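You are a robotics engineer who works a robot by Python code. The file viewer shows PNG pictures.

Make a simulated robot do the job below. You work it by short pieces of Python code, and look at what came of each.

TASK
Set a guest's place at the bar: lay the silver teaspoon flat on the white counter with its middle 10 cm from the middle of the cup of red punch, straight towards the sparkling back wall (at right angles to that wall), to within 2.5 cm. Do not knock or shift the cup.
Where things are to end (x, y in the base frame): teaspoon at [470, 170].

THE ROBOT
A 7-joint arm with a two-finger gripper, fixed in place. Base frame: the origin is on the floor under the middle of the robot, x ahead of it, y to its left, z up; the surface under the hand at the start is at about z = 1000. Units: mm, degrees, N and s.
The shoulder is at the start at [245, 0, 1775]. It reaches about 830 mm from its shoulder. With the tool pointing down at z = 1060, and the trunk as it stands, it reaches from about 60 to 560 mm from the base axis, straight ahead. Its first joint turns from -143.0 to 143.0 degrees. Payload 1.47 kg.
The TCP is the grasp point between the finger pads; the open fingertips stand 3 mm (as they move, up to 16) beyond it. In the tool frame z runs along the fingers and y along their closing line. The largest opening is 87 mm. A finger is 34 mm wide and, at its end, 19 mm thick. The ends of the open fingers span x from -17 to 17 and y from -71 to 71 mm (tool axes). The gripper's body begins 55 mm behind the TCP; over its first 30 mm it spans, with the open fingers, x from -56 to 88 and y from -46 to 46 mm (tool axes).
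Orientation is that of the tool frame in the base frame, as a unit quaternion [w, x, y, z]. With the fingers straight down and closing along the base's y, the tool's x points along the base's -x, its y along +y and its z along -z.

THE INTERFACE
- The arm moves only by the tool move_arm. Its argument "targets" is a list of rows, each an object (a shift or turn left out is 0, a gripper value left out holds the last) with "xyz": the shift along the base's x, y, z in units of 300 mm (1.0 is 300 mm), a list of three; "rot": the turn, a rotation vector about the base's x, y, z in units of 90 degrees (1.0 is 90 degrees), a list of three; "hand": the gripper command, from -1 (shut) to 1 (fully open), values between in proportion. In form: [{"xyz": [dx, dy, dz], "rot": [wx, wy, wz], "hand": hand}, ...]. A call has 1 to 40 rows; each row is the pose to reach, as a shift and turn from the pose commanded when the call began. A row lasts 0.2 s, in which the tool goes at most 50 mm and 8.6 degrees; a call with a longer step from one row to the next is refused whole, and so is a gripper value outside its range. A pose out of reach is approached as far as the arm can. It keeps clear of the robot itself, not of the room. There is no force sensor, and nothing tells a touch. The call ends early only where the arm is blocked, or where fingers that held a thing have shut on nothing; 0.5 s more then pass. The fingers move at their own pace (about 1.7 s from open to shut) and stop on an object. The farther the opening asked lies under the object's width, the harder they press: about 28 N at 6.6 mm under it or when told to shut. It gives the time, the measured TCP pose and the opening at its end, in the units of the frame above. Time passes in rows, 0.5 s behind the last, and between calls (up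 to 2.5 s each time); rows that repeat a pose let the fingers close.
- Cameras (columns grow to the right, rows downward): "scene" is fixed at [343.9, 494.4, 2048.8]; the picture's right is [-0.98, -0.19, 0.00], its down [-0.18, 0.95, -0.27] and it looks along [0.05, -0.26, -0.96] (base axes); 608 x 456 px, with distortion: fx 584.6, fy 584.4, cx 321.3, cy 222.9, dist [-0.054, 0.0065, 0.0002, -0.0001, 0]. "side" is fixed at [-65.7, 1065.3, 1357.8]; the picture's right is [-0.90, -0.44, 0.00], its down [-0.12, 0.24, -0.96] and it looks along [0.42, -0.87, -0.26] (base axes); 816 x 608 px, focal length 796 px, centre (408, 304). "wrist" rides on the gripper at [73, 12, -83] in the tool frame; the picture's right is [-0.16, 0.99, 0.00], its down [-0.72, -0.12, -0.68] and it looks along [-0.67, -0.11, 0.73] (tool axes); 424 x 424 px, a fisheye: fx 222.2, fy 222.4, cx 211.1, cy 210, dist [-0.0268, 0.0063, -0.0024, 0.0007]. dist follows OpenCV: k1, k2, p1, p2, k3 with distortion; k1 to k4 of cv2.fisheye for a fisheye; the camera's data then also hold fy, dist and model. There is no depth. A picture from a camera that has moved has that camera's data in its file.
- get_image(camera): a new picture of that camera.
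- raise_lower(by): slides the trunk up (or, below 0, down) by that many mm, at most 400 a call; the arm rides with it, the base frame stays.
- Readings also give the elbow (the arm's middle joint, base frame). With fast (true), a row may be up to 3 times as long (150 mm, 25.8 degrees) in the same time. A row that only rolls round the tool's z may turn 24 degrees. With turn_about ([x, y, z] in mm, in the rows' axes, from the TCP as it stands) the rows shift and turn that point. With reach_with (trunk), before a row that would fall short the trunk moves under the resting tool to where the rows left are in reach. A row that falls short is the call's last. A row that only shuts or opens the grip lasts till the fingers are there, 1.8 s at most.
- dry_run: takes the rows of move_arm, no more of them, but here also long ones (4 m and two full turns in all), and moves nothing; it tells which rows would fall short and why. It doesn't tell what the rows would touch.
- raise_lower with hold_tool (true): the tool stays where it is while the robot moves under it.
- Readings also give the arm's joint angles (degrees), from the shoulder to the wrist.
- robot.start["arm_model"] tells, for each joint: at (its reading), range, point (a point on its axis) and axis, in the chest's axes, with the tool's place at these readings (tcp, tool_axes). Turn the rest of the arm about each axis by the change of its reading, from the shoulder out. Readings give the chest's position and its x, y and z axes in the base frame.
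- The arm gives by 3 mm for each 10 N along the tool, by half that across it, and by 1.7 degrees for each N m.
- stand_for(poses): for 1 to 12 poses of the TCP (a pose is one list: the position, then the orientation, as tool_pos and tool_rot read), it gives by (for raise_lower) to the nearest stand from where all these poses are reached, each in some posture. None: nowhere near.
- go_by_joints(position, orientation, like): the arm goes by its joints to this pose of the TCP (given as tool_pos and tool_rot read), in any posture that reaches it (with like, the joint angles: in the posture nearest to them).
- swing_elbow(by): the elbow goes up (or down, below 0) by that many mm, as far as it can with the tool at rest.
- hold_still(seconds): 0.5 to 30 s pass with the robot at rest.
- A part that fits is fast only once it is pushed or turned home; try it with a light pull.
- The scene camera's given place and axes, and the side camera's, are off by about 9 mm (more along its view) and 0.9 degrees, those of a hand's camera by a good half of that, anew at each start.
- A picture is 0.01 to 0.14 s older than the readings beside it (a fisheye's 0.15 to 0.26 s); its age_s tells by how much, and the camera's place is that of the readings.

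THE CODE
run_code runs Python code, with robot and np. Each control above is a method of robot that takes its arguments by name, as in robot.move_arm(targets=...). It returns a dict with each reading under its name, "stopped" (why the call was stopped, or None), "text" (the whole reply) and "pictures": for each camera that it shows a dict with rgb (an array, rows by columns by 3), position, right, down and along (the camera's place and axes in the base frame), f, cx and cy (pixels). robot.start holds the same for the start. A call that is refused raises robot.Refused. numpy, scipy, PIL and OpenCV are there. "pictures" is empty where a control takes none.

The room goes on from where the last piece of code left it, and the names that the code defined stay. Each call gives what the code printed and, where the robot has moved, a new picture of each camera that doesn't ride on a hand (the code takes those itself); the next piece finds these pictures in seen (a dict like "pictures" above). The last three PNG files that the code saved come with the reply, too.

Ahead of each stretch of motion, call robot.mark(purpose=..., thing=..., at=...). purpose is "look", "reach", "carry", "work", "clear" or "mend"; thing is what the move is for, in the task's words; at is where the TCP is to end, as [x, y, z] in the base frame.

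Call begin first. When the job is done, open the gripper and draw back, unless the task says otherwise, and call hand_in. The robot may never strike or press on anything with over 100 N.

Request:
begin()

```text
The code runs in /workdir/runs/start0.
clock: 0.0
tool_pos: [431.6, 15.4, 1232.9]
tool_rot: [0.0, 0.0, 1.0, -0.001]
width: 86.9
joint angles: [-12.6, -4.9, -23.2, 36.3, -50.1, -37.9, -28.2]
elbow: [289.8, 90.9, 1423.0]
trunk travel left (down, up): [-1065.0, 175.0]
chest position: [-1.9, 0.3, 1689.9]
chest axes: [[1.0, 0.0004, 0.0], [-0.0004, 1.0, 0.0], [0.0, 0.0, 1.0]]
at 0 s; pictures: scene, side
```

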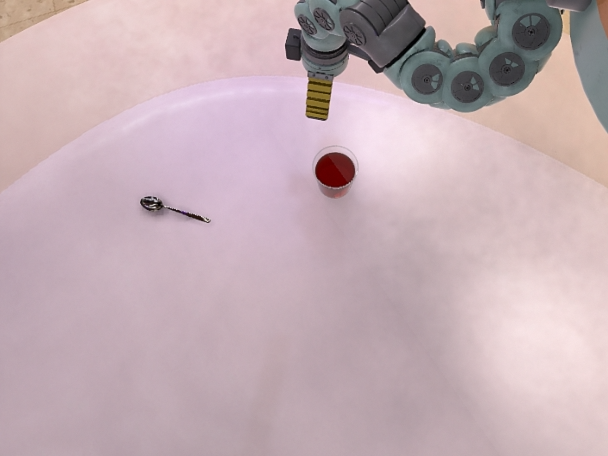

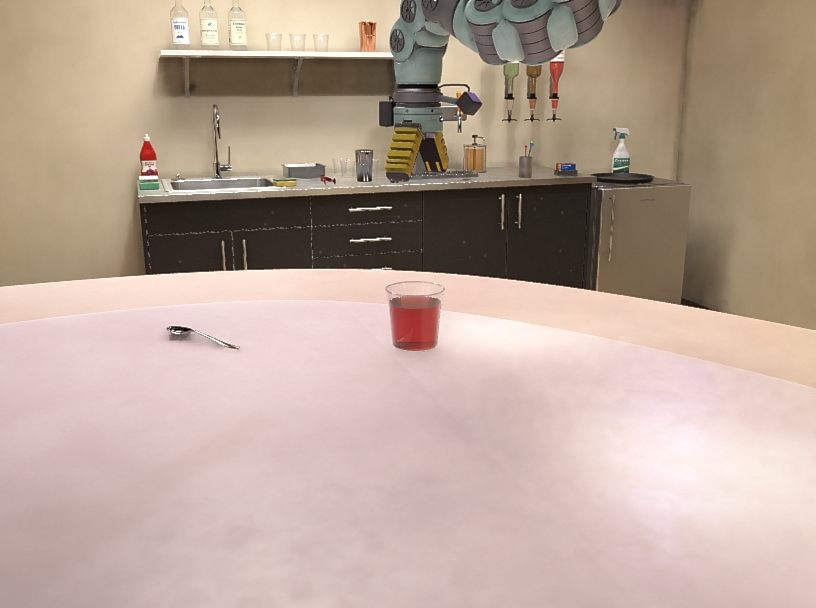

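```python
import cv2
from PIL import Image
S=robot.start
print({k:v for k,v in S.items() if k not in('pictures',)})
for k,p in S['pictures'].items():
    print(k,{a:b for a,b in p.items() if a!='rgb'})
def crop(rgb,x0,y0,x1,y1,s,name):
    im=cv2.resize(np.array(rgb)[y0:y1,x0:x1].astype(np.uint8),None,fx=s,fy=s,interpolation=cv2.INTER_CUBIC)
    Image.fromarray(im).save(name)
crop(S['pictures']['scene']['rgb'],120,130,380,250,5,'a.png')
crop(S['pictures']['side']['rgb'],150,260,470,370,4,'b.png')
w=robot.get_image(camera='wrist')
p=w['pictures']['wrist'];print({a:b for a,b in p.items() if a!='rgb'})
crop(p['rgb'],0,0,424,424,2,'c.png')
```

```text
{'stopped': None, 'text': 'clock: 0.0\ntool_pos: [431.6, 15.4, 1232.9]\ntool_rot: [0.0, 0.0, 1.0, -0.001]\nwidth: 86.9\njoint angles: [-12.6, -4.9, -23.2, 36.3, -50.1, -37.9, -28.2]\nelbow: [289.8, 90.9, 1423.0]\ntrunk travel left (down, up): [-1065.0, 175.0]\nchest position: [-1.9, 0.3, 1689.9]\nchest axes: [[1.0, 0.0004, 0.0], [-0.0004, 1.0, 0.0], [0.0, 0.0, 1.0]]', 'clock': 0.0, 'tool_pos': [431.6, 15.4, 1232.9], 'tool_rot': [0.0, 0.0, 1.0, -0.001], 'width': 86.9, 'joint angles': [-12.6, -4.9, -23.2, 36.3, -50.1, -37.9, -28.2], 'elbow': [289.8, 90.9, 1423.0], 'trunk travel left (down, up)': [-1065.0, 175.0], 'chest position': [-1.9, 0.3, 1689.9], 'chest axes': [[1.0, 0.0004, 0.0], [-0.0004, 1.0, 0.0], [0.0, 0.0, 1.0]], 'arm_model': {'at': [-12.56, -4.9, -23.23, 36.34, -50.06, -37.95, -28.21], 'range': [[-141.0, 141.0], [-24.0, 37.0], [-36.0, 36.0], [-17.0, 37.0], [-164.0, 164.0], [-39.0, 39.0], [-172.0, 172.0]], 'point': [[245.0, 0.0, 85.0], [233.3, -2.6, -93.1], [206.9, 10.5, -180.3], [290.1, 91.0, -265.6], [328.0, 70.8, -246.6], [432.5, 14.9, -275.7], [432.4, 14.9, -335.7]], 'axis': [[0.0, 0.0, -1.0], [0.6522, -2.9283, 0.0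], [-1.8883, -0.4206, 0.5073], [-0.1191, -2.8491, -2.8051], [0.8067, -0.4314, 0.4039], [-1.415, -2.6453, 0.0005], [-0.0003, 0.0, -1.0]], 'slides': [False, False, False, False, False, False, False], 'tcp': [432.4, 14.9, -458.1], 'tool_axes': [[-1.0, -0.0011, 0.0003], [-0.0011, 1.0, 0.0], [-0.0003, 0.0, -1.0]]}}
scene {'position': array([ 343.9,  494.4, 2048.8]), 'right': array([-0.9818, -0.1901,  0.    ]), 'down': array([-0.1832,  0.9461, -0.2672]), 'along': array([ 0.0508, -0.2623, -0.9636]), 'f': 584.6, 'cx': 321.3, 'cy': 222.9, 'fy': 584.4, 'dist': array([-0.054 ,  0.0065,  0.0002, -0.0001,  0.    ]), 'model': 'radial', 'age_s': 0.086}
wrist {'position': array([ 360.1,   27.2, 1316.3]), 'right': array([ 1.568e-01,  9.876e-01, -2.000e-04]), 'down': array([ 0.7228, -0.1146,  0.6815]), 'along': array([ 0.6731, -0.107 , -0.7318]), 'f': 222.2, 'cx': 211.1, 'cy': 210.0, 'fy': 222.4, 'dist': array([-0.0268,  0.0063, -0.0024,  0.0007]), 'model': 'fisheye', 'age_s': 0.226}
side {'position': array([ -65.7, 1065.3, 1357.8]), 'right': array([-0.8988, -0.4383,  0.    ]), 'down': array([-0.1159,  0.2377, -0.9644]), 'along': array([ 0.4227, -0.8668, -0.2644]), 'f': 796.4, 'cx': 408.0, 'cy': 304.0, 'age_s': 0.108}
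{'position': array([ 360.1,   27.2, 1316.3]), 'right': array([ 1.568e-01,  9.876e-01, -2.000e-04]), 'down': array([ 0.7228, -0.1146,  0.6815]), 'along': array([ 0.6731, -0.107 , -0.7318]), 'f': 222.2, 'cx': 211.1, 'cy': 210.0, 'fy': 222.4, 'dist': array([-0.0268,  0.0063, -0.0024,  0.0007]), 'model': 'fisheye', 'age_s': 0.226}
at 0 s; pictures: a.png, b.png, c.png
```

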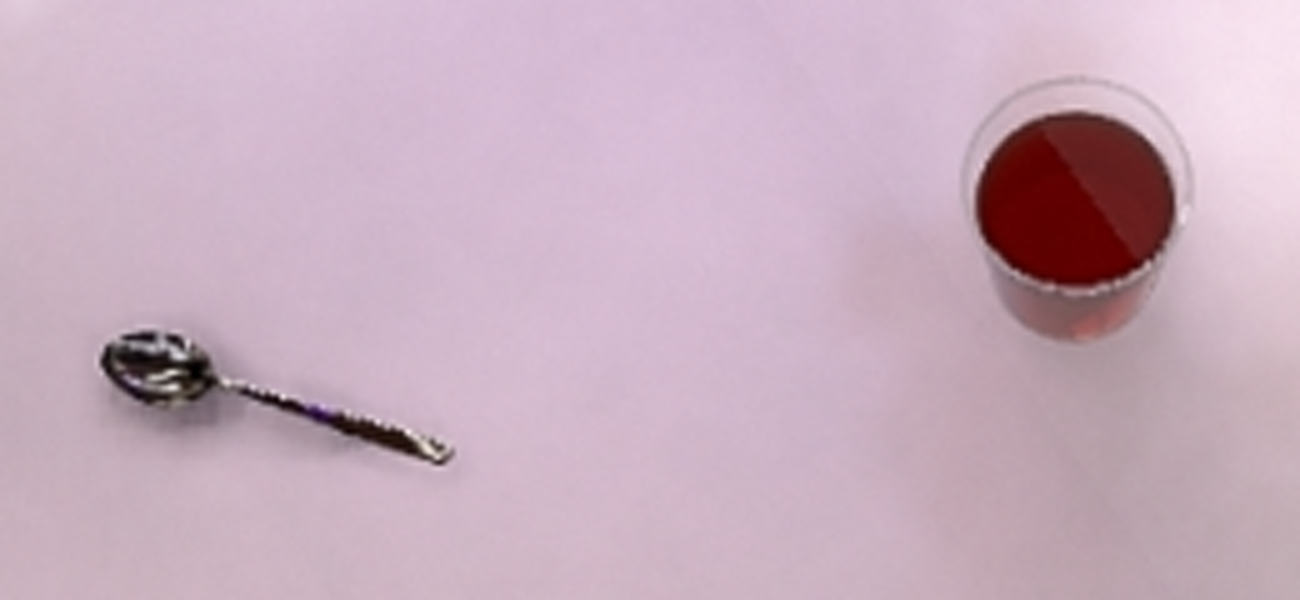

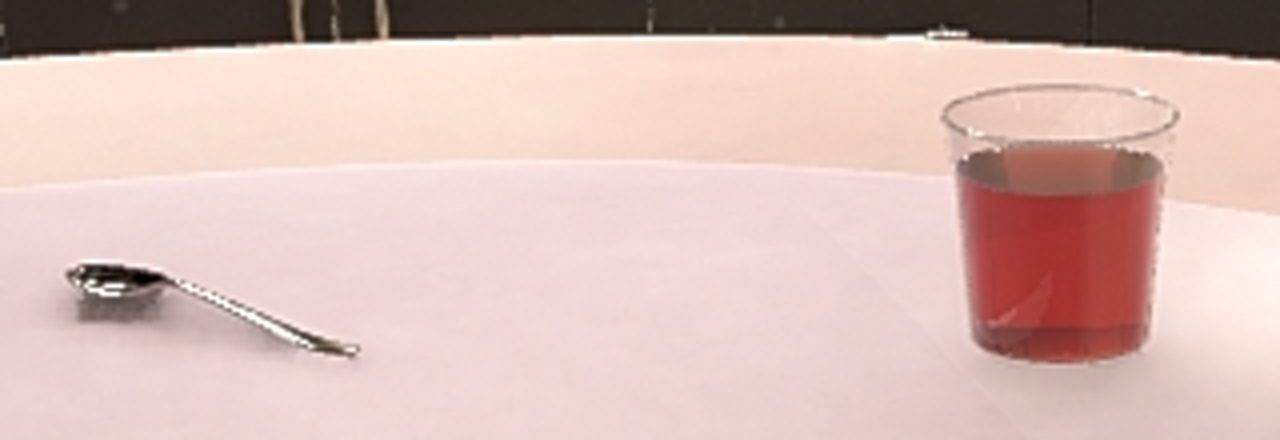

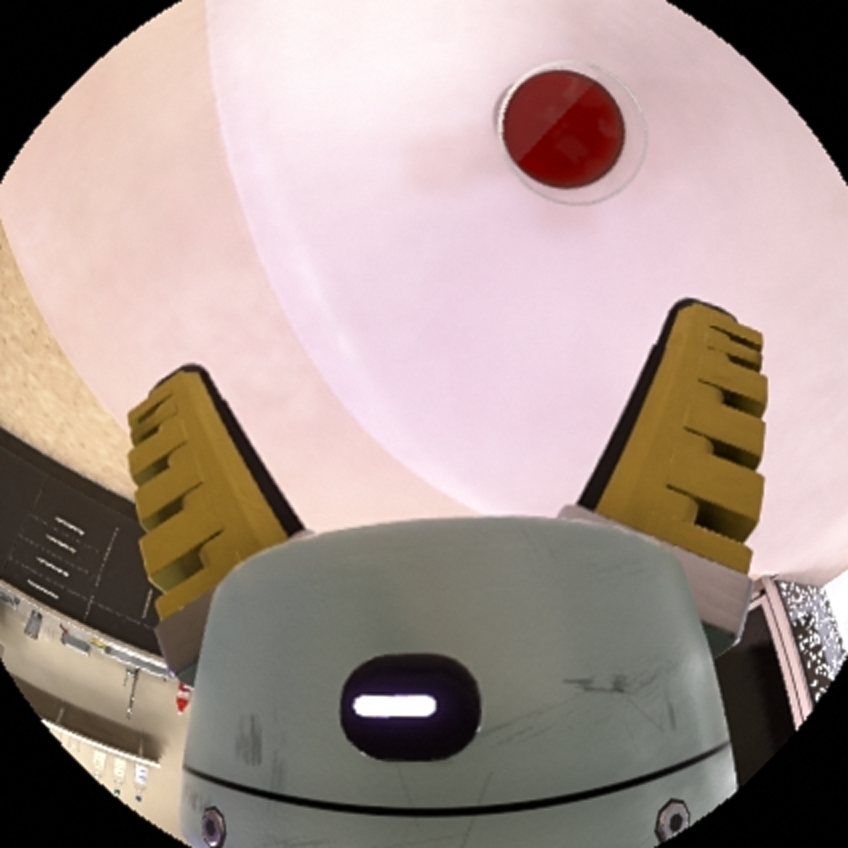

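```python
def ray(p,u,v):
    K=np.array([[p['f'],0,p['cx']],[0,p.get('fy',p['f']),p['cy']],[0,0,1.]])
    pt=np.array([[[u,v]]],float)
    if p.get('model')=='fisheye': n=cv2.fisheye.undistortPoints(pt,K,np.array(p['dist']))[0,0]
    elif 'dist' in p: n=cv2.undistortPoints(pt,K,np.array(p['dist']))[0,0]
    else: n=[(u-p['cx'])/p['f'],(v-p['cy'])/p['f']]
    d=np.array(p['right'])*n[0]+np.array(p['down'])*n[1]+np.array(p['along'])
    return np.array(p['position'],float),d/np.linalg.norm(d)
def proj(p,X):
    K=np.array([[p['f'],0,p['cx']],[0,p.get('fy',p['f']),p['cy']],[0,0,1.]])
    R=np.array([p['right'],p['down'],p['along']]);c=(R@(np.array(X,float)-p['position'])).reshape(1,1,3)
    if p.get('model')=='fisheye': return cv2.fisheye.projectPoints(c,np.zeros(3),np.zeros(3),K,np.array(p['dist']))[0].ravel()
    return cv2.projectPoints(c,np.zeros(3),np.zeros(3),K,np.array(p.get('dist',np.zeros(5))))[0].ravel()
def tri(*rs):
    A=sum(np.eye(3)-np.outer(d,d) for o,d in rs);b=sum((np.eye(3)-np.outer(d,d))@o for o,d in rs)
    X=np.linalg.solve(A,b);return X.round(1),[round(float(np.linalg.norm(np.cross(X-o,d))),1) for o,d in rs]
def onz(r,z): o,d=r;return (o+d*(z-o[2])/d[2]).round(1)
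sc=S['pictures']['scene'];sd=S['pictures']['side'];wr=S['pictures']['wrist']
A=lambda x,y:ray(sc,120+(x+.5)/5-.5,130+(y+.5)/5-.5)
B=lambda x,y:ray(sd,150+(x+.5)/4-.5,260+(y+.5)/4-.5)
C=lambda x,y:ray(wr,(x+.5)/2-.5,(y+.5)/2-.5)
for n,a,b in [('bowl tip',(100,358),(66,274)),('neck',(217,381),(165,277)),('handle end',(453,453),(359,352)),('rim',(1077,185),(1061,116)),('liquid',(1076,200),(1060,171)),('base',(1074,272),(1060,342))]:
    print(n,tri(A(*a),B(*b)),onz(A(*a),1000),onz(B(*b),1000))
print('rim',tri(A(1077,185),B(1061,116),C(572,133)))
print('liq',tri(A(1076,200),B(1060,171),C(563,129)))
for p in(sc,sd):
  for y in(-43.5,43.5,-62,62): print(proj(p,[431.6,15.4+y,1230]))
crop(sc['rgb'],260,20,380,140,6,'a.png')
crop(sd['rgb'],360,80,500,200,6,'b.png')
```

```text
bowl tip (array([ 732.6,  234.6, 1021.3]), [5.0, 5.0]) [ 744.7  232.4 1000. ] [ 777.8  180.  1000. ]
neck (array([ 685.3,  236.3, 1027. ]), [5.1, 5.1]) [ 698.4  232.8 1000. ] [ 741.1  166.5 1000. ]
handle end (array([ 596.2,  243.4, 1014.1]), [5.3, 5.3]) [ 603.9  243.2 1000. ] [ 618.5  207.  1000. ]
rim (array([ 386.3,  127.4, 1093.2]), [4.5, 4.5]) [ 394.7   94.1 1000. ] [ 541.6 -208.7 1000. ]
liquid (array([ 386.9,  125.8, 1073.6]), [4.0, 4.0]) [ 394.   100.2 1000. ] [ 500.7 -122.1 1000. ]
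base (array([ 384.6,  131.7, 1014.6]), [4.7, 4.7]) [ 389.4  129.  1000. ] [ 400.3   88.  1000. ]
rim (array([ 390. ,  111.4, 1081.5]), [13.0, 8.1, 10.5])
liq (array([ 390.1,  111.1, 1062.7]), [11.9, 7.2, 9.7])
[329.55731189  40.74526631]
[319.16792826  88.54162003]
[331.69380606  30.92940527]
[316.8845079   99.06071655]
[429.56061083 174.16584913]
[403.81369175 180.1482847 ]
[434.62100012 172.99004037]
[397.88374876 181.52613895]
at 0 s; pictures: a.png, b.png
```

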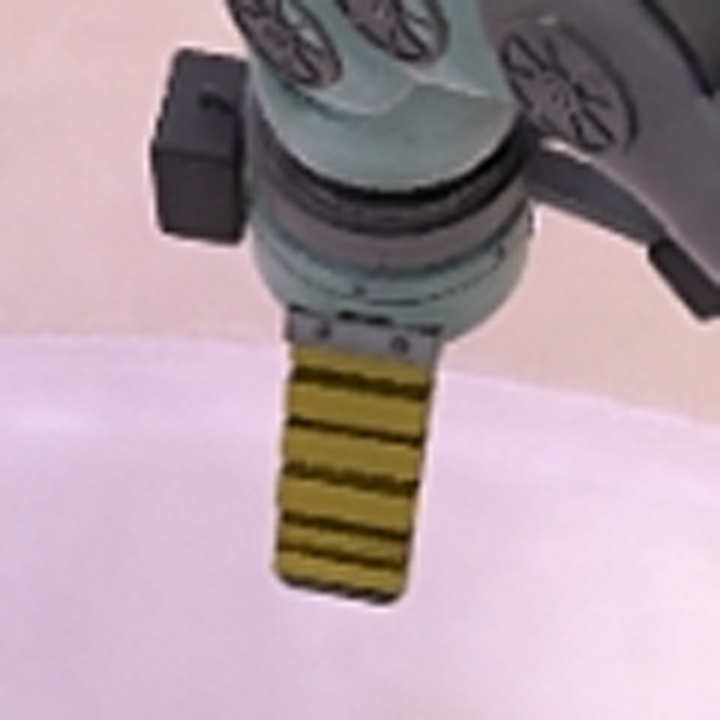

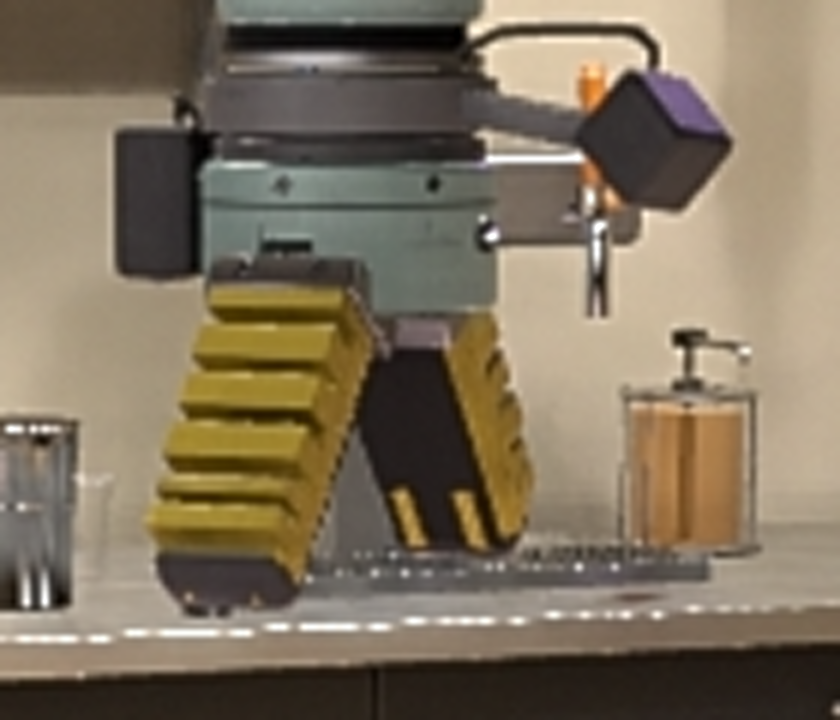

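```python
from scipy.spatial.transform import Rotation as Rot
def quat(yaw):
    q=(Rot.from_euler('z',yaw,degrees=True)*Rot.from_quat([0,1,0,0])).as_quat();return [float(q[3]),float(q[0]),float(q[1]),float(q[2])]
for z in(1070,1080,1090):print(onz(C(572,133),z))
print(robot.stand_for(poses=[[680,215,1015]+quat(-4),[680,215,1100]+quat(-4),[480,170,1015]+quat(-12),[480,170,1150]+quat(-12)])['text'])
print(robot.stand_for(poses=[[700,225,1010]+quat(-4),[690,215,1140]+quat(-4),[480,170,1015]+quat(-12),[480,170,1180]+quat(-12)])['text'])
print(robot.dry_run(targets=[{'xyz':[(670-431.6)/300,(215-15.4)/300,(1120-1232.9)/300]},{'xyz':[(670-431.6)/300,(215-15.4)/300,(1015-1232.9)/300]}])['text'])
```

```text
[ 390.  104. 1070.]
[ 388.8  100.9 1080. ]
[ 387.6   97.8 1090. ]
by: None
by: None
would fall short: row 1, 2 (row 1: the arm can't take that pose from this posture; short by 75.0 mm and 0.0 degrees; the last pose is in reach with the trunk moved by -250.0 mm; with reach_with the robot looks for a place from which the rows are in reach)
at 0 s; pictures: scene, side
```

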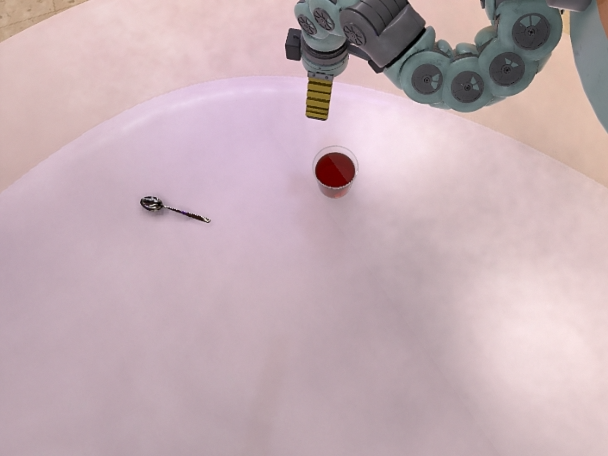

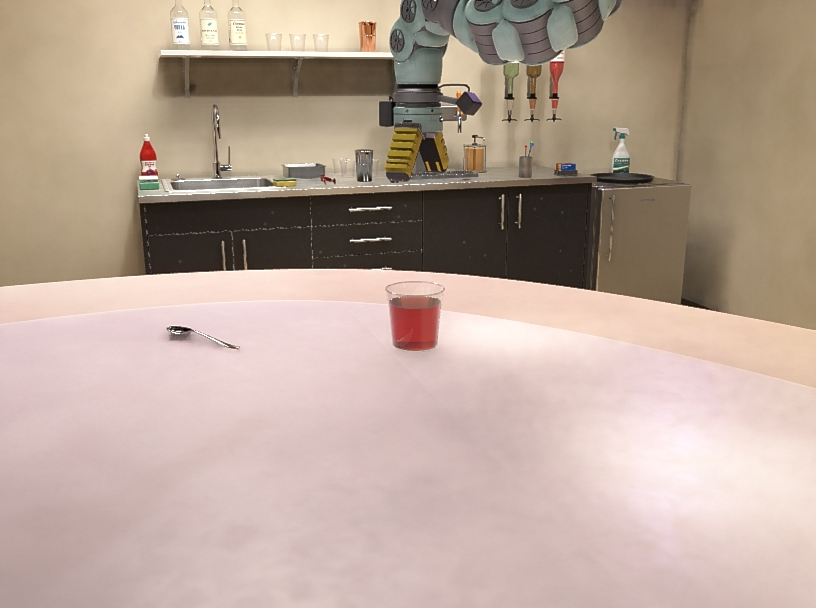

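```python
def sf(*ps):
    r=robot.stand_for(poses=[list(map(float,p)) for p in ps]);return r.get('by')
for P in([670,210,1015],[670,210,1060],[670,210,1100],[650,200,1130],[690,215,1015],[700,215,1015],[480,170,1015],[480,170,1060],[480,170,1150],[431.6,15.4,1232.9],[560,140,1150]):
    print(P,sf(P+quat(-4)))
print(sf([675,210,1015]+quat(-4),[675,210,1060]+quat(-4)))
print(sf([675,210,1015]+quat(-4),[480,170,1015]+quat(-4)))
print(sf([675,210,1015]+quat(-4),[675,210,1050]+quat(-4),[480,170,1015]+quat(-4),[480,170,1050]+quat(-4)))
print(sf([675,210,1015]+quat(-4),[675,210,1080]+quat(-4),[480,170,1015]+quat(-4),[480,170,1100]+quat(-4)))
```

```text
[670, 210, 1015] -400.0
[670, 210, 1060] -400.0
[670, 210, 1100] -300.0
[650, 200, 1130] -200.0
[690, 215, 1015] -500.0
[700, 215, 1015] -500.0
[480, 170, 1015] -200.0
[480, 170, 1060] -100.0
[480, 170, 1150] -100.0
[431.6, 15.4, 1232.9] 0.0
[560, 140, 1150] -100.0
-400.0
-300.0
-300.0
None
at 0 s; pictures: scene, side
```

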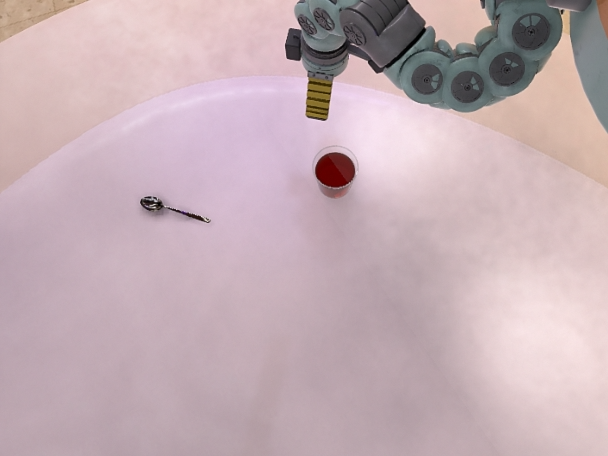

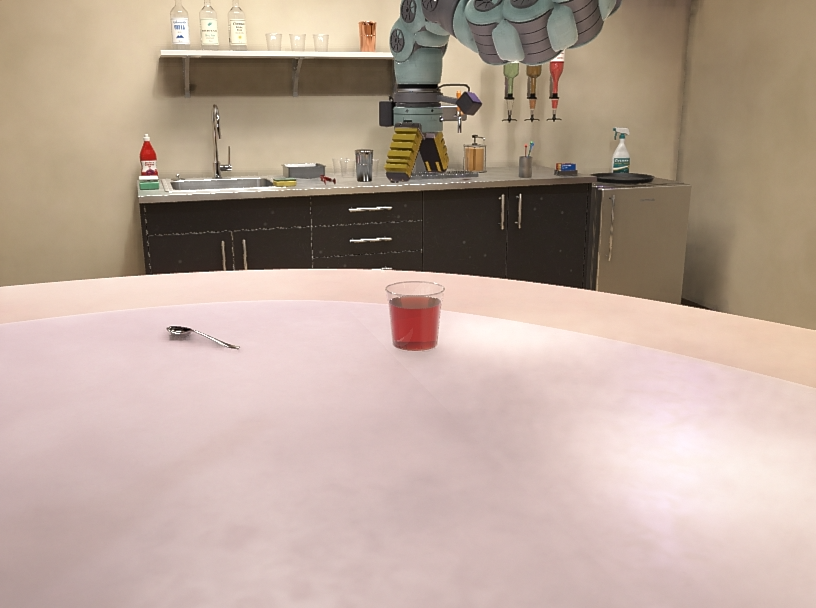

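```python
P0=np.array(S['tool_pos'])
def dr(P,yaw=0,frm=P0):
    return robot.dry_run(targets=[{'xyz':list((np.array(P)-frm)/300),'rot':[0,0,yaw/90]}])['text']
for xy in([640,195],[670,210],[690,215]):
  for z in(1233,1260,1290,1320,1350,1390):
    print(xy,z,dr(xy+[z],-4)[:130])
for z in(1120,1160,1200,1250,1300,1350):
    print('place',z,dr([480,170,z],-12)[:130])
```

```text
[640, 195] 1233 every row is in reach
[640, 195] 1260 every row is in reach
[640, 195] 1290 every row is in reach
[640, 195] 1320 every row is in reach
[640, 195] 1350 every row is in reach
[640, 195] 1390 would fall short: row 1 (row 1: joint 3, 6 at its end (1 is at the shoulder); short by 68.0 mm and 1.0 degrees; another posture of
[670, 210] 1233 would fall short: row 1 (row 1: the arm can't take that pose from this posture; short by 13.0 mm and 0.0 degrees; the last pose is
[670, 210] 1260 every row is in reach
[670, 210] 1290 every row is in reach
[670, 210] 1320 every row is in reach
[670, 210] 1350 every row is in reach
[670, 210] 1390 every row is in reach
[690, 215] 1233 would fall short: row 1 (row 1: the arm can't take that pose from this posture; short by 34.0 mm and 0.0 degrees; the last pose is
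[690, 215] 1260 would fall short: row 1 (row 1: the arm can't take that pose from this posture; short by 23.0 mm and 0.0 degrees; the last pose is
[690, 215] 1290 would fall short: row 1 (row 1: the arm can't take that pose from this posture; short by 11.0 mm and 0.0 degrees; the last pose is
[690, 215] 1320 every row is in reach
[690, 215] 1350 every row is in reach
[690, 215] 1390 every row is in reach
place 1120 every row is in reach
place 1160 every row is in reach
place 1200 every row is in reach
place 1250 every row is in reach
place 1300 every row is in reach
place 1350 every row is in reach
at 0 s; pictures: scene, side
```

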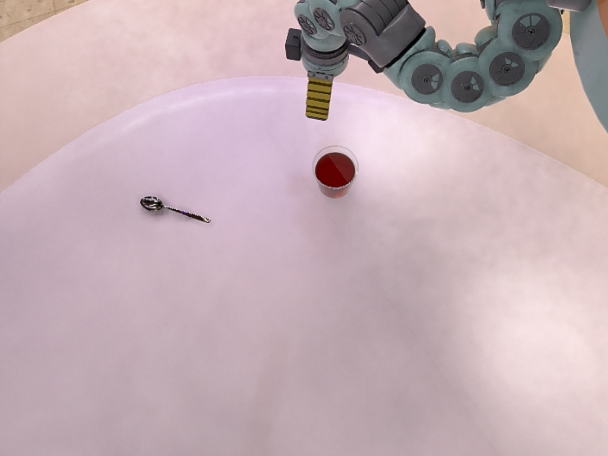

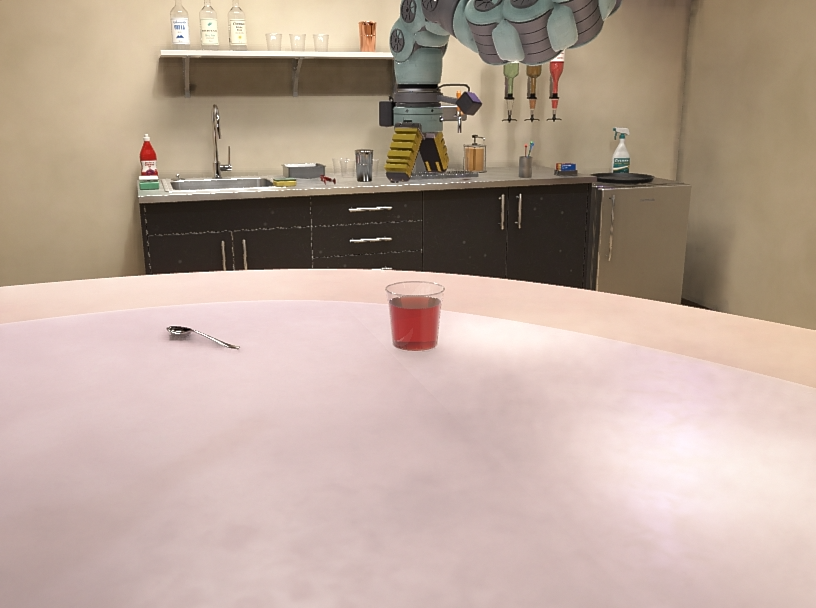

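```python
def show(r): print(r['text'])
def line(d,yaw=0,n=10,hand=None,h0=None):
    rows=[]
    for i in range(1,n+1):
        s=.5-.5*np.cos(np.pi*i/n)
        row={'xyz':[float(v) for v in np.array(d)*s/300],'rot':[0,0,float(yaw*s/90)]}
        if hand is not None: row['hand']=float(hand if h0 is None else h0+(hand-h0)*i/n)
        rows.append(row)
    return rows
T=[668,208,1325]
robot.mark(purpose='reach',thing='silver teaspoon',at=[672,210,1016])
r1=robot.move_arm(targets=line(np.array(T)-P0,-4,11,0.0));show(r1)
w1=robot.get_image(camera='wrist')['pictures']['wrist']
crop(w1['rgb'],0,0,424,424,2,'c.png')
```

```text
clock: 2.8
tool_pos: [668.4, 209.3, 1324.1]
tool_rot: [-0.002, 0.032, 0.999, 0.001]
width: 45.8
joint angles: [1.6, 23.8, -18.7, 4.8, -11.1, -31.5, 37.1]
elbow: [536.5, 120.9, 1560.9]
joints allow a turn about the tool's z of: [140.0, -210.0]
trunk travel left (down, up): [-1065.0, 175.0]
chest position: [-0.3, 0.1, 1690.3]
chest axes: [[1.0, 0.0, -0.0001], [0.0, 1.0, 0.0], [0.0001, 0.0, 1.0]]
at 3 s; pictures: scene, side, c.png
```

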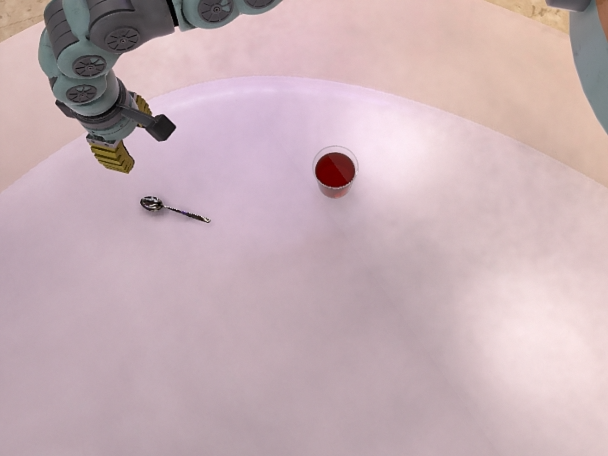

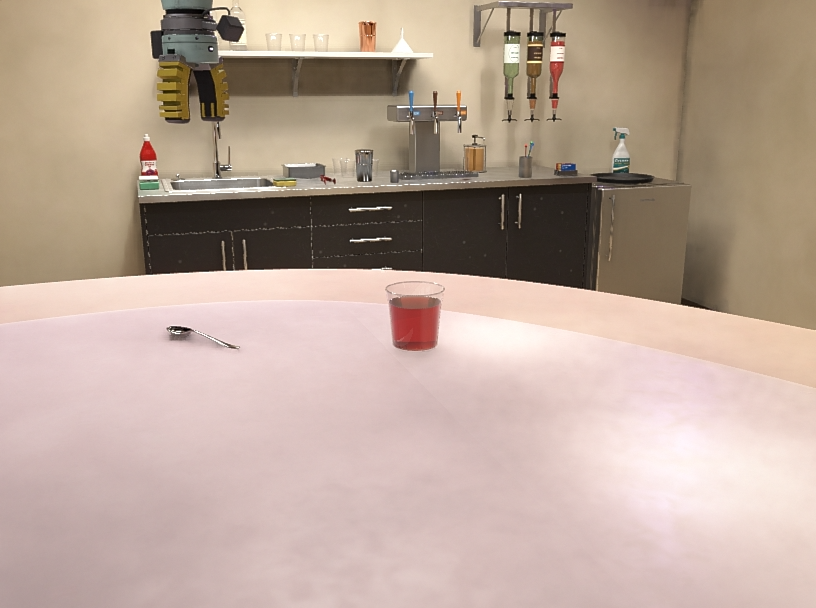

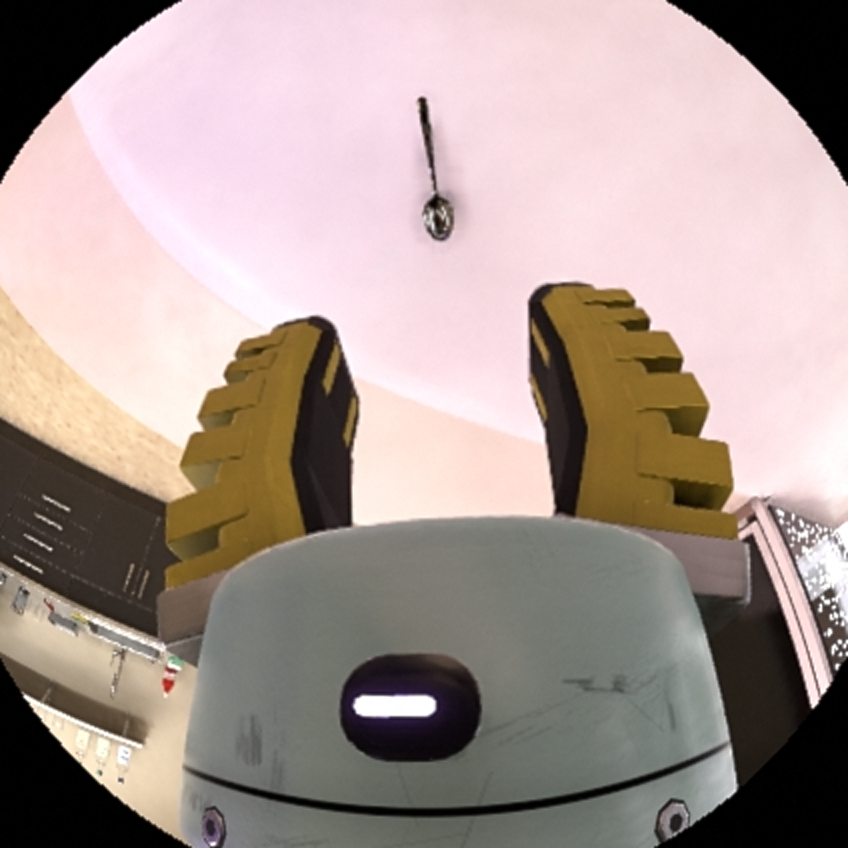

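```python
seen1=dict(seen)
W=lambda p,x,y:ray(p,(x+.5)/2-.5,(y+.5)/2-.5)
for n,a,b,c in [('bowl tip',(100,358),(66,274),(440,240)),('neck',(217,381),(165,277),(436,195)),('handle end',(453,453),(359,352),(421,97))]:
    print(n,tri(A(*a),B(*b),W(w1,*c)),tri(B(*b),W(w1,*c)),onz(W(w1,*c),1000),onz(W(w1,*c),1015))
crop(seen['scene']['rgb'],70,80,190,200,6,'a.png')
crop(seen['side']['rgb'],130,10,270,130,6,'b.png')
crop(w1['rgb'],170,35,270,135,8,'c.png')
```

```text
bowl tip (array([ 737.8,  222.6, 1014.1]), [13.1, 2.9, 12.1]) (array([ 739.2,  213.7, 1013.7]), [4.8, 4.8]) [ 740.   210.3 1000. ] [ 734.7  210.8 1015. ]
neck (array([ 690.4,  226. , 1020.8]), [11.7, 3.1, 9.5]) (array([ 691.7,  218. , 1020.7]), [2.4, 2.4]) [ 694.6  216.  1000. ] [ 691.1  216.4 1015. ]
handle end (array([ 600.6,  233.1, 1007.8]), [11.8, 3.2, 9.5]) (array([ 601.5,  224.9, 1008. ]), [2.1, 2.1]) [ 599.9  223.5 1000. ] [ 599.8  223.6 1015. ]
at 3 s; pictures: a.png, b.png, c.png
```

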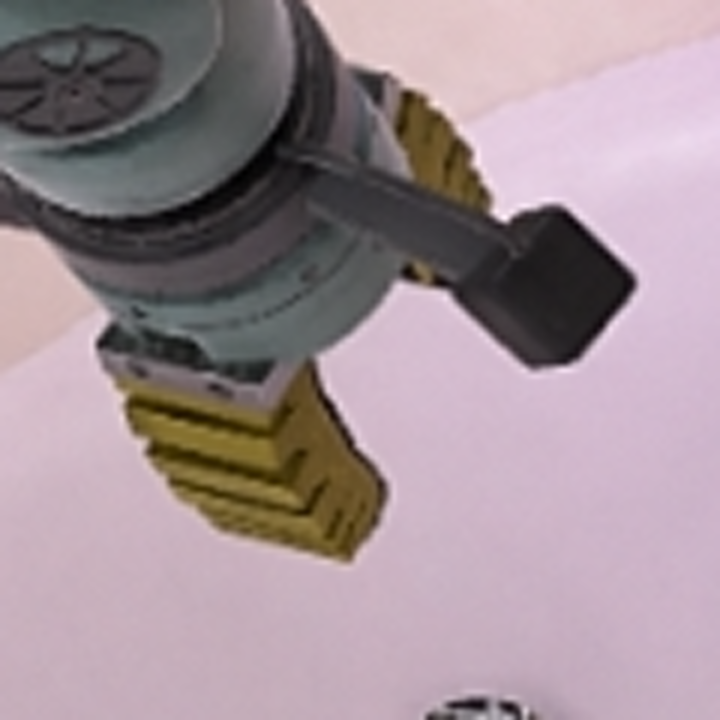

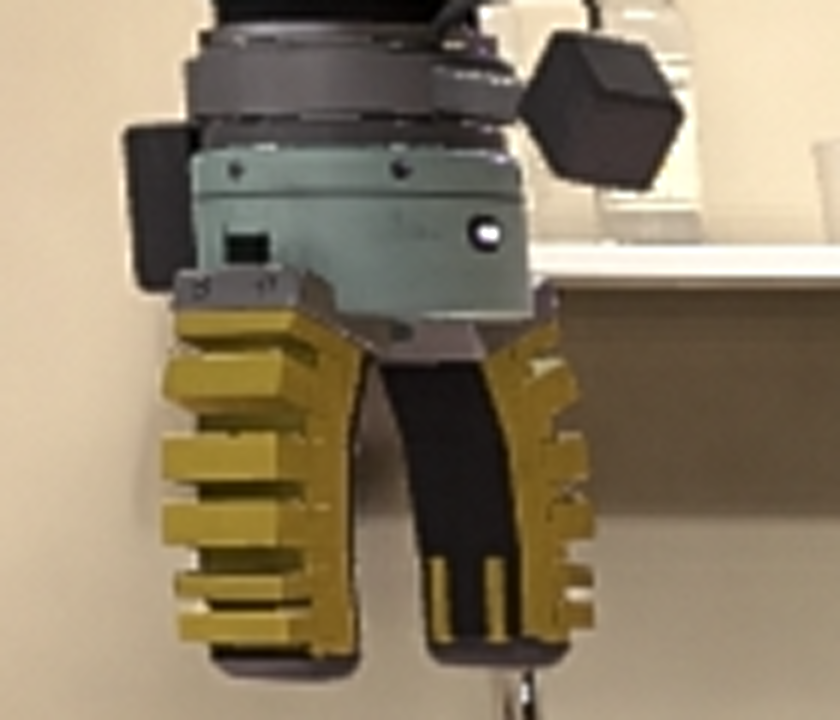

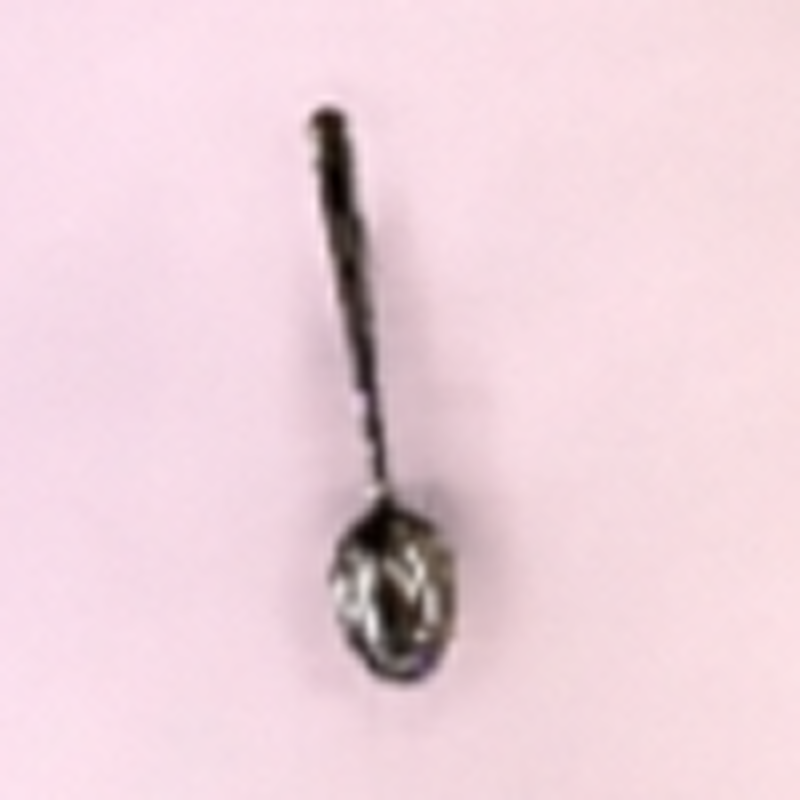

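```python
robot.mark(purpose='reach',thing='silver teaspoon',at=[668,217,1018])
r2=robot.raise_lower(by=-262);show(r2)
w2=robot.get_image(camera='wrist')['pictures']['wrist']
print({a:b for a,b in w2.items() if a!='rgb'})
crop(w2['rgb'],0,0,424,424,2,'c.png')
```

```text
clock: 7.4
tool_pos: [670.8, 208.8, 1062.5]
tool_rot: [0.001, 0.035, 0.999, 0.001]
width: 45.8
joint angles: [2.6, 23.8, -19.3, 4.7, -11.6, -31.3, 37.9]
elbow: [534.5, 116.0, 1301.9]
trunk travel left (down, up): [-803.0, 437.0]
chest position: [-1.2, 1.2, 1428.1]
chest axes: [[1.0, 0.0, 0.0], [0.0, 1.0, 0.0], [0.0, 0.0, 1.0]]
{'position': array([ 597.8,  225.7, 1145.1]), 'right': array([0.2291, 0.9734, 0.002 ]), 'down': array([ 0.7127, -0.1691,  0.6809]), 'along': array([ 0.663 , -0.1545, -0.7325]), 'f': 222.2, 'cx': 211.1, 'cy': 210.0, 'fy': 222.4, 'dist': array([-0.0268,  0.0063, -0.0024,  0.0007]), 'model': 'fisheye', 'age_s': 0.231}
at 7 s; pictures: scene, side, c.png
```

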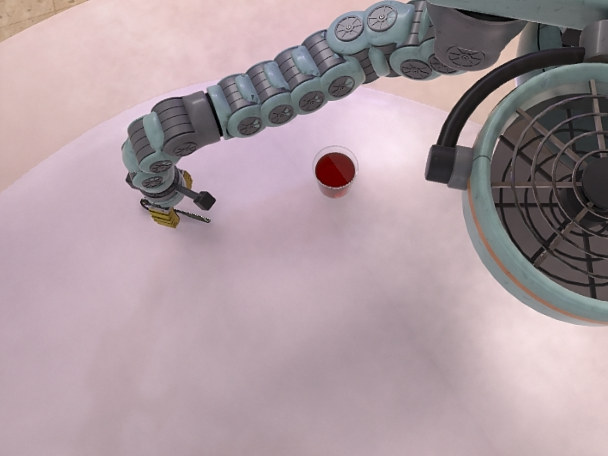

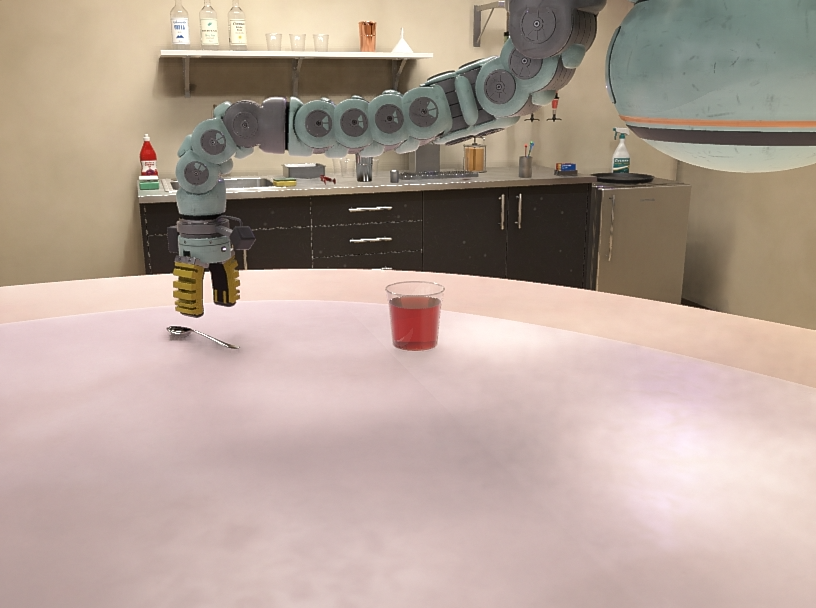

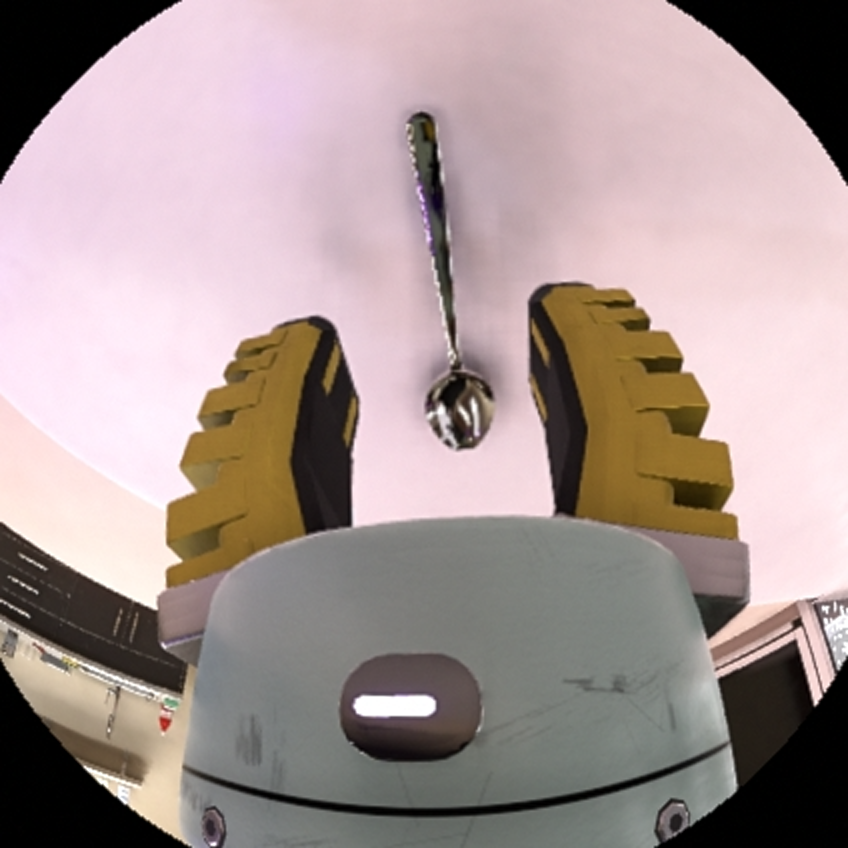

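```python
seen2=dict(seen)
for n,b,c,d in [('bowl tip',(66,274),(440,240),(463,450)),('neck',(165,277),(436,195),(457,367)),('handle end',(359,352),(421,97),(421,112))]:
    print(n,tri(W(w1,*c),W(w2,*d)),tri(B(*b),W(w2,*d)),onz(W(w2,*d),1000),onz(W(w2,*d),1015))
crop(seen['scene']['rgb'],110,140,230,240,8,'a.png')
crop(seen['side']['rgb'],150,210,280,360,7,'b.png')
crop(w2['rgb'],130,40,330,240,5,'c.png')
```

```text
bowl tip (array([ 734. ,  211.1, 1017.1]), [0.2, 0.2]) (array([ 744.6,  211.6, 1011.2]), [3.1, 3.1]) [ 752.3  209.4 1000. ] [ 736.3  211.1 1015. ]
neck (array([ 690.3,  216.5, 1018.3]), [0.1, 0.1]) (array([ 692.1,  217.8, 1019.6]), [2.5, 2.5]) [ 703.7  215.3 1000. ] [ 692.7  216.4 1015. ]
handle end (array([ 599.4,  224.6, 1106.7]), [0.6, 0.6]) (array([ 604.3,  224.2, 1007.3]), [0.4, 0.4]) [ 604.4  223.9 1000. ] [ 603.7  224.1 1015. ]
at 7 s; pictures: a.png, b.png, c.png
```

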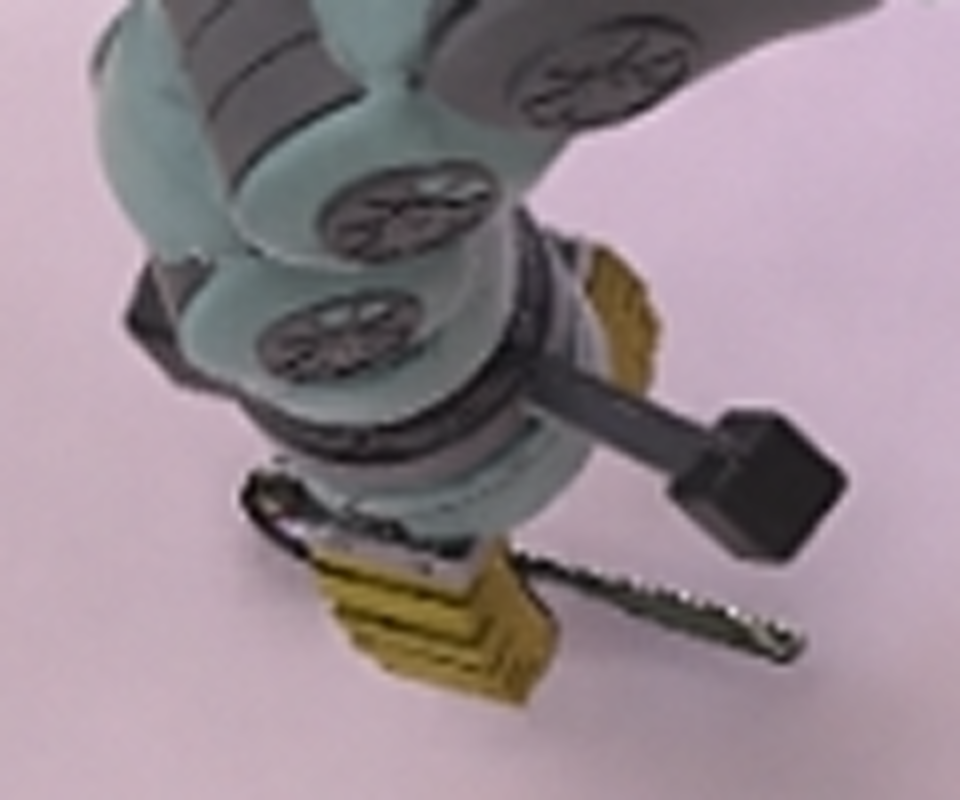

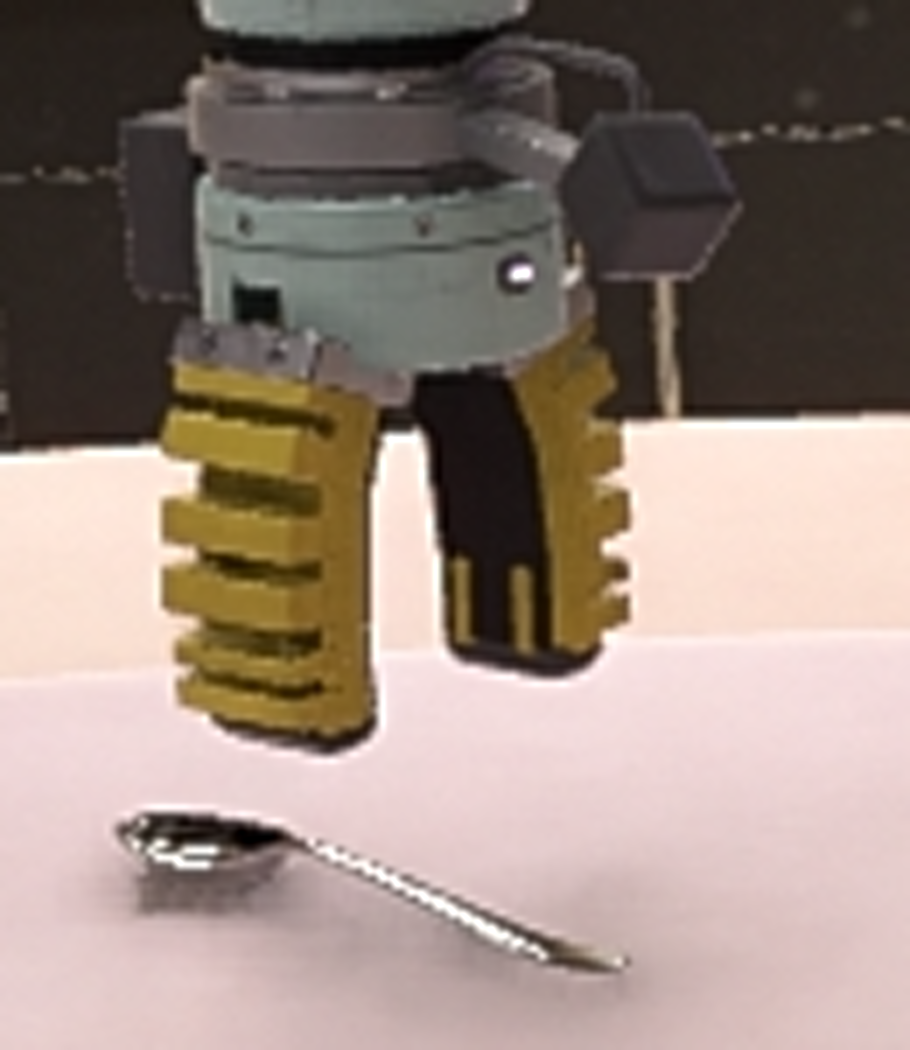

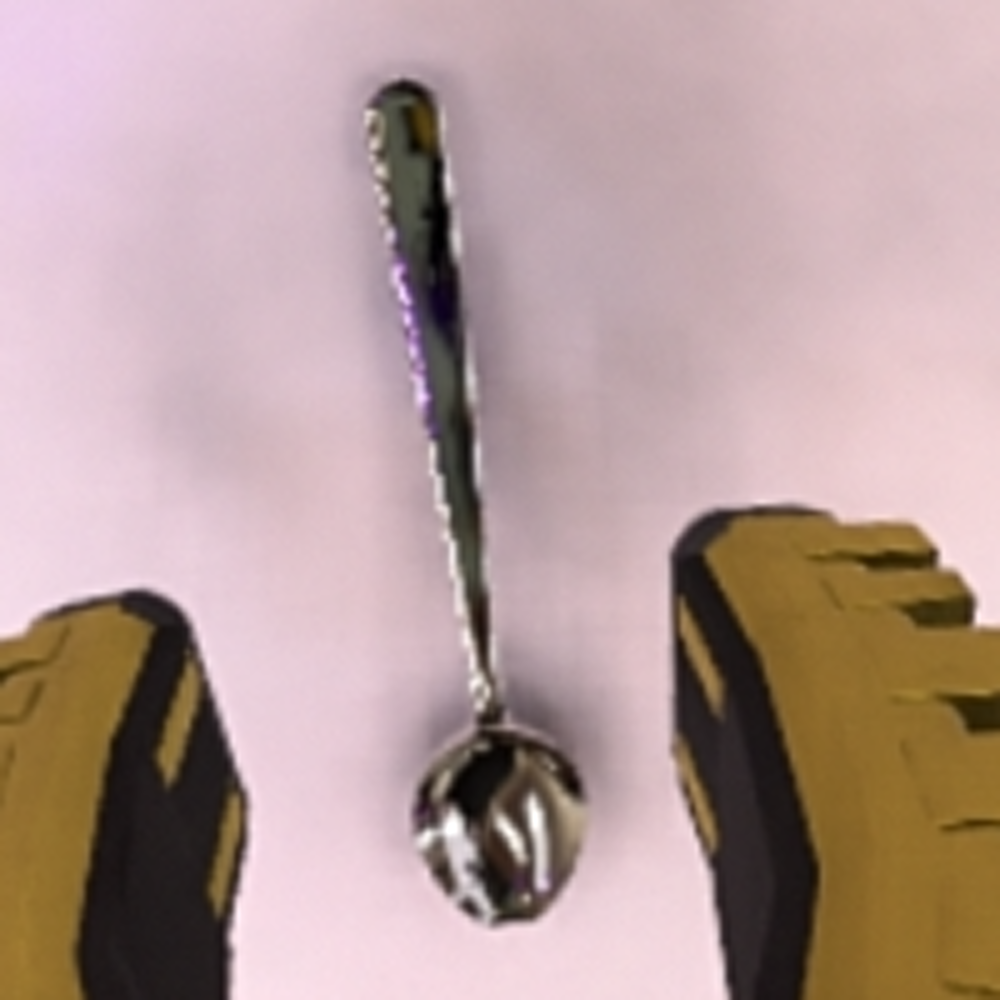

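```python
from scipy.optimize import least_squares
def pose(r):
    q=r['tool_rot'];return np.array(r['tool_pos']),Rot.from_quat([q[1],q[2],q[3],q[0]]).as_matrix()
poses=[pose(S),pose(r1),pose(r2)];wc=[wr,w1,w2]
def px(x0,y0,s):return lambda x,y:(x0+(x+.5)/s-.5,y0+(y+.5)/s-.5)
obs=[]
def add(cam,i,f,**k):
    for n,v in k.items():obs.append((cam,i,n,f(*v[:2]),v[2] if len(v)>2 else .6))
add('sd',0,px(360,80,6),led=(487,234),cube=(655,140),s1=(283,184),s2=(433,184))
add('sd',1,px(130,10,6),led=(487,233),cube=(602,110),s1=(236,170),s2=(401,168),fp=(287,677,1),fm=(497,663,1))
add('sd',2,px(150,210,7),led=(520,273),cube=(650,195),s1=(245,223),s2=(422,225),fp=(297,737,1),fm=(523,660,1))
add('sc',1,px(70,80,6),cube=(545,286),s1=(140,314,1),s2=(310,272,1))
add('sc',2,px(110,140,8),cube=(758,486))
add('sc',0,px(260,20,6),s1=(360,290,1),s2=(500,252,1))
add('sc',0,px(120,130,5),tip=(100,358),neck=(217,381),end=(453,453),rim=(1077,185),liq=(1076,200),base=(1074,272,1.5))
add('sd',0,px(150,260,4),tip=(66,274,2),neck=(165,277,1),end=(359,352),rim=(1061,116),liq=(1060,171),base=(1060,342,1))
f2=px(0,0,2)
add('w',0,f2,rim=(572,133),liq=(563,129),led=(395,706,2))
add('w',1,px(170,35,8),tip=(404,686),neck=(383,497),end=(327,105))
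add('w',2,px(130,40,5),tip=(508,925),neck=(490,718),end=(402,78))
tp={'led':[35,0,-70],'cube':[80,12,-92],'s1':[-5,35,-85],'s2':[27,25,-85],'fp':[0,30,14],'fm':[0,-30,14]}
wp={'tip':[735,211,1015],'neck':[691,216,1018],'end':[603,224,1005],'rim':[388,105,1080],'liq':[388,105,1062],'base':[388,105,1000]}
def adj(p,dt,dr_):
    R=Rot.from_rotvec(dr_).as_matrix();q=dict(p);q['position']=np.array(p['position'])+dt
    for k in('right','down','along'):q[k]=R@np.array(p[k])
    return q
def cam(x,c,i):
    if c=='sc':return adj(sc,x[0:3],x[3:6])
    if c=='sd':return adj(sd,x[6:9],x[9:12])
    R=poses[i][1];return adj(wc[i],R@x[12:15],R@x[15:18])
def fit():
    names=list(tp)+list(wp)
    x0=np.r_[np.zeros(18),np.ravel([tp[n] for n in tp]),np.ravel([wp[n] for n in wp])]
    def res(x):
        r=list(x[:18]/np.array(([6]*3+[.011]*3)*2+[3]*3+[.006]*3))
        for c,i,n,uv,s in obs:
            j=18+3*names.index(n);X=x[j:j+3]
            if n in tp:X=poses[i][0]+poses[i][1]@X
            r+=list((proj(cam(x,c,i),X)-uv)/s)
        a=x[18+12:18+15];b=x[18+15:18+18];r+=[a[0],b[0],a[1]+b[1],(a[2]-b[2])*3]
        return np.array(r)
    o=least_squares(res,x0,x_scale='jac',loss='soft_l1');x=o.x
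    sg=np.sqrt(np.diag(np.linalg.inv(o.jac.T@o.jac)))
    print(o.cost,x[:18].round(3))
    for k,n in enumerate(names):print(n,x[18+3*k:21+3*k].round(1),sg[18+3*k:21+3*k].round(1))
    return x
X=fit()
```

```text
17.719167757869926 [-1.002e+01 -1.660e-01  7.700e-02 -2.300e-02 -1.200e-02  7.000e-03
  9.500e-02  3.696e+00  1.110e+00  4.000e-03 -1.000e-03 -2.000e-03
 -4.013e+00 -2.597e+00  7.900e-02 -0.000e+00 -1.700e-02 -6.000e-03]
led [ 38.2   2.8 -78.6] [2.5 2.5 2.7]
cube [  84.8   15.9 -100.7] [2.4 2.4 2.7]
s1 [  1.9  38.  -90.7] [2.4 2.4 2.8]
s2 [ 32.2  21.1 -90.6] [2.4 2.4 2.7]
fp [ 0.1 32.7 13.7] [1.  1.3 2.9]
fm [ -0.  -32.7  13.7] [1.  1.4 2.9]
tip [ 750.1  208.4 1010. ] [2.8 2.7 3.3]
neck [ 700.6  213.2 1014.7] [2.6 2.6 3.4]
end [ 610.   220.8 1003.1] [2.3 2.6 2.9]
rim [ 396.    98.1 1082.9] [2.3 2.6 2.8]
liq [ 396.2   98.5 1063.7] [2.3 2.6 2.8]
base [ 394.8  102.1 1001.8] [3.  4.2 3.5]
at 7 s; pictures: none, as the robot has not moved
```

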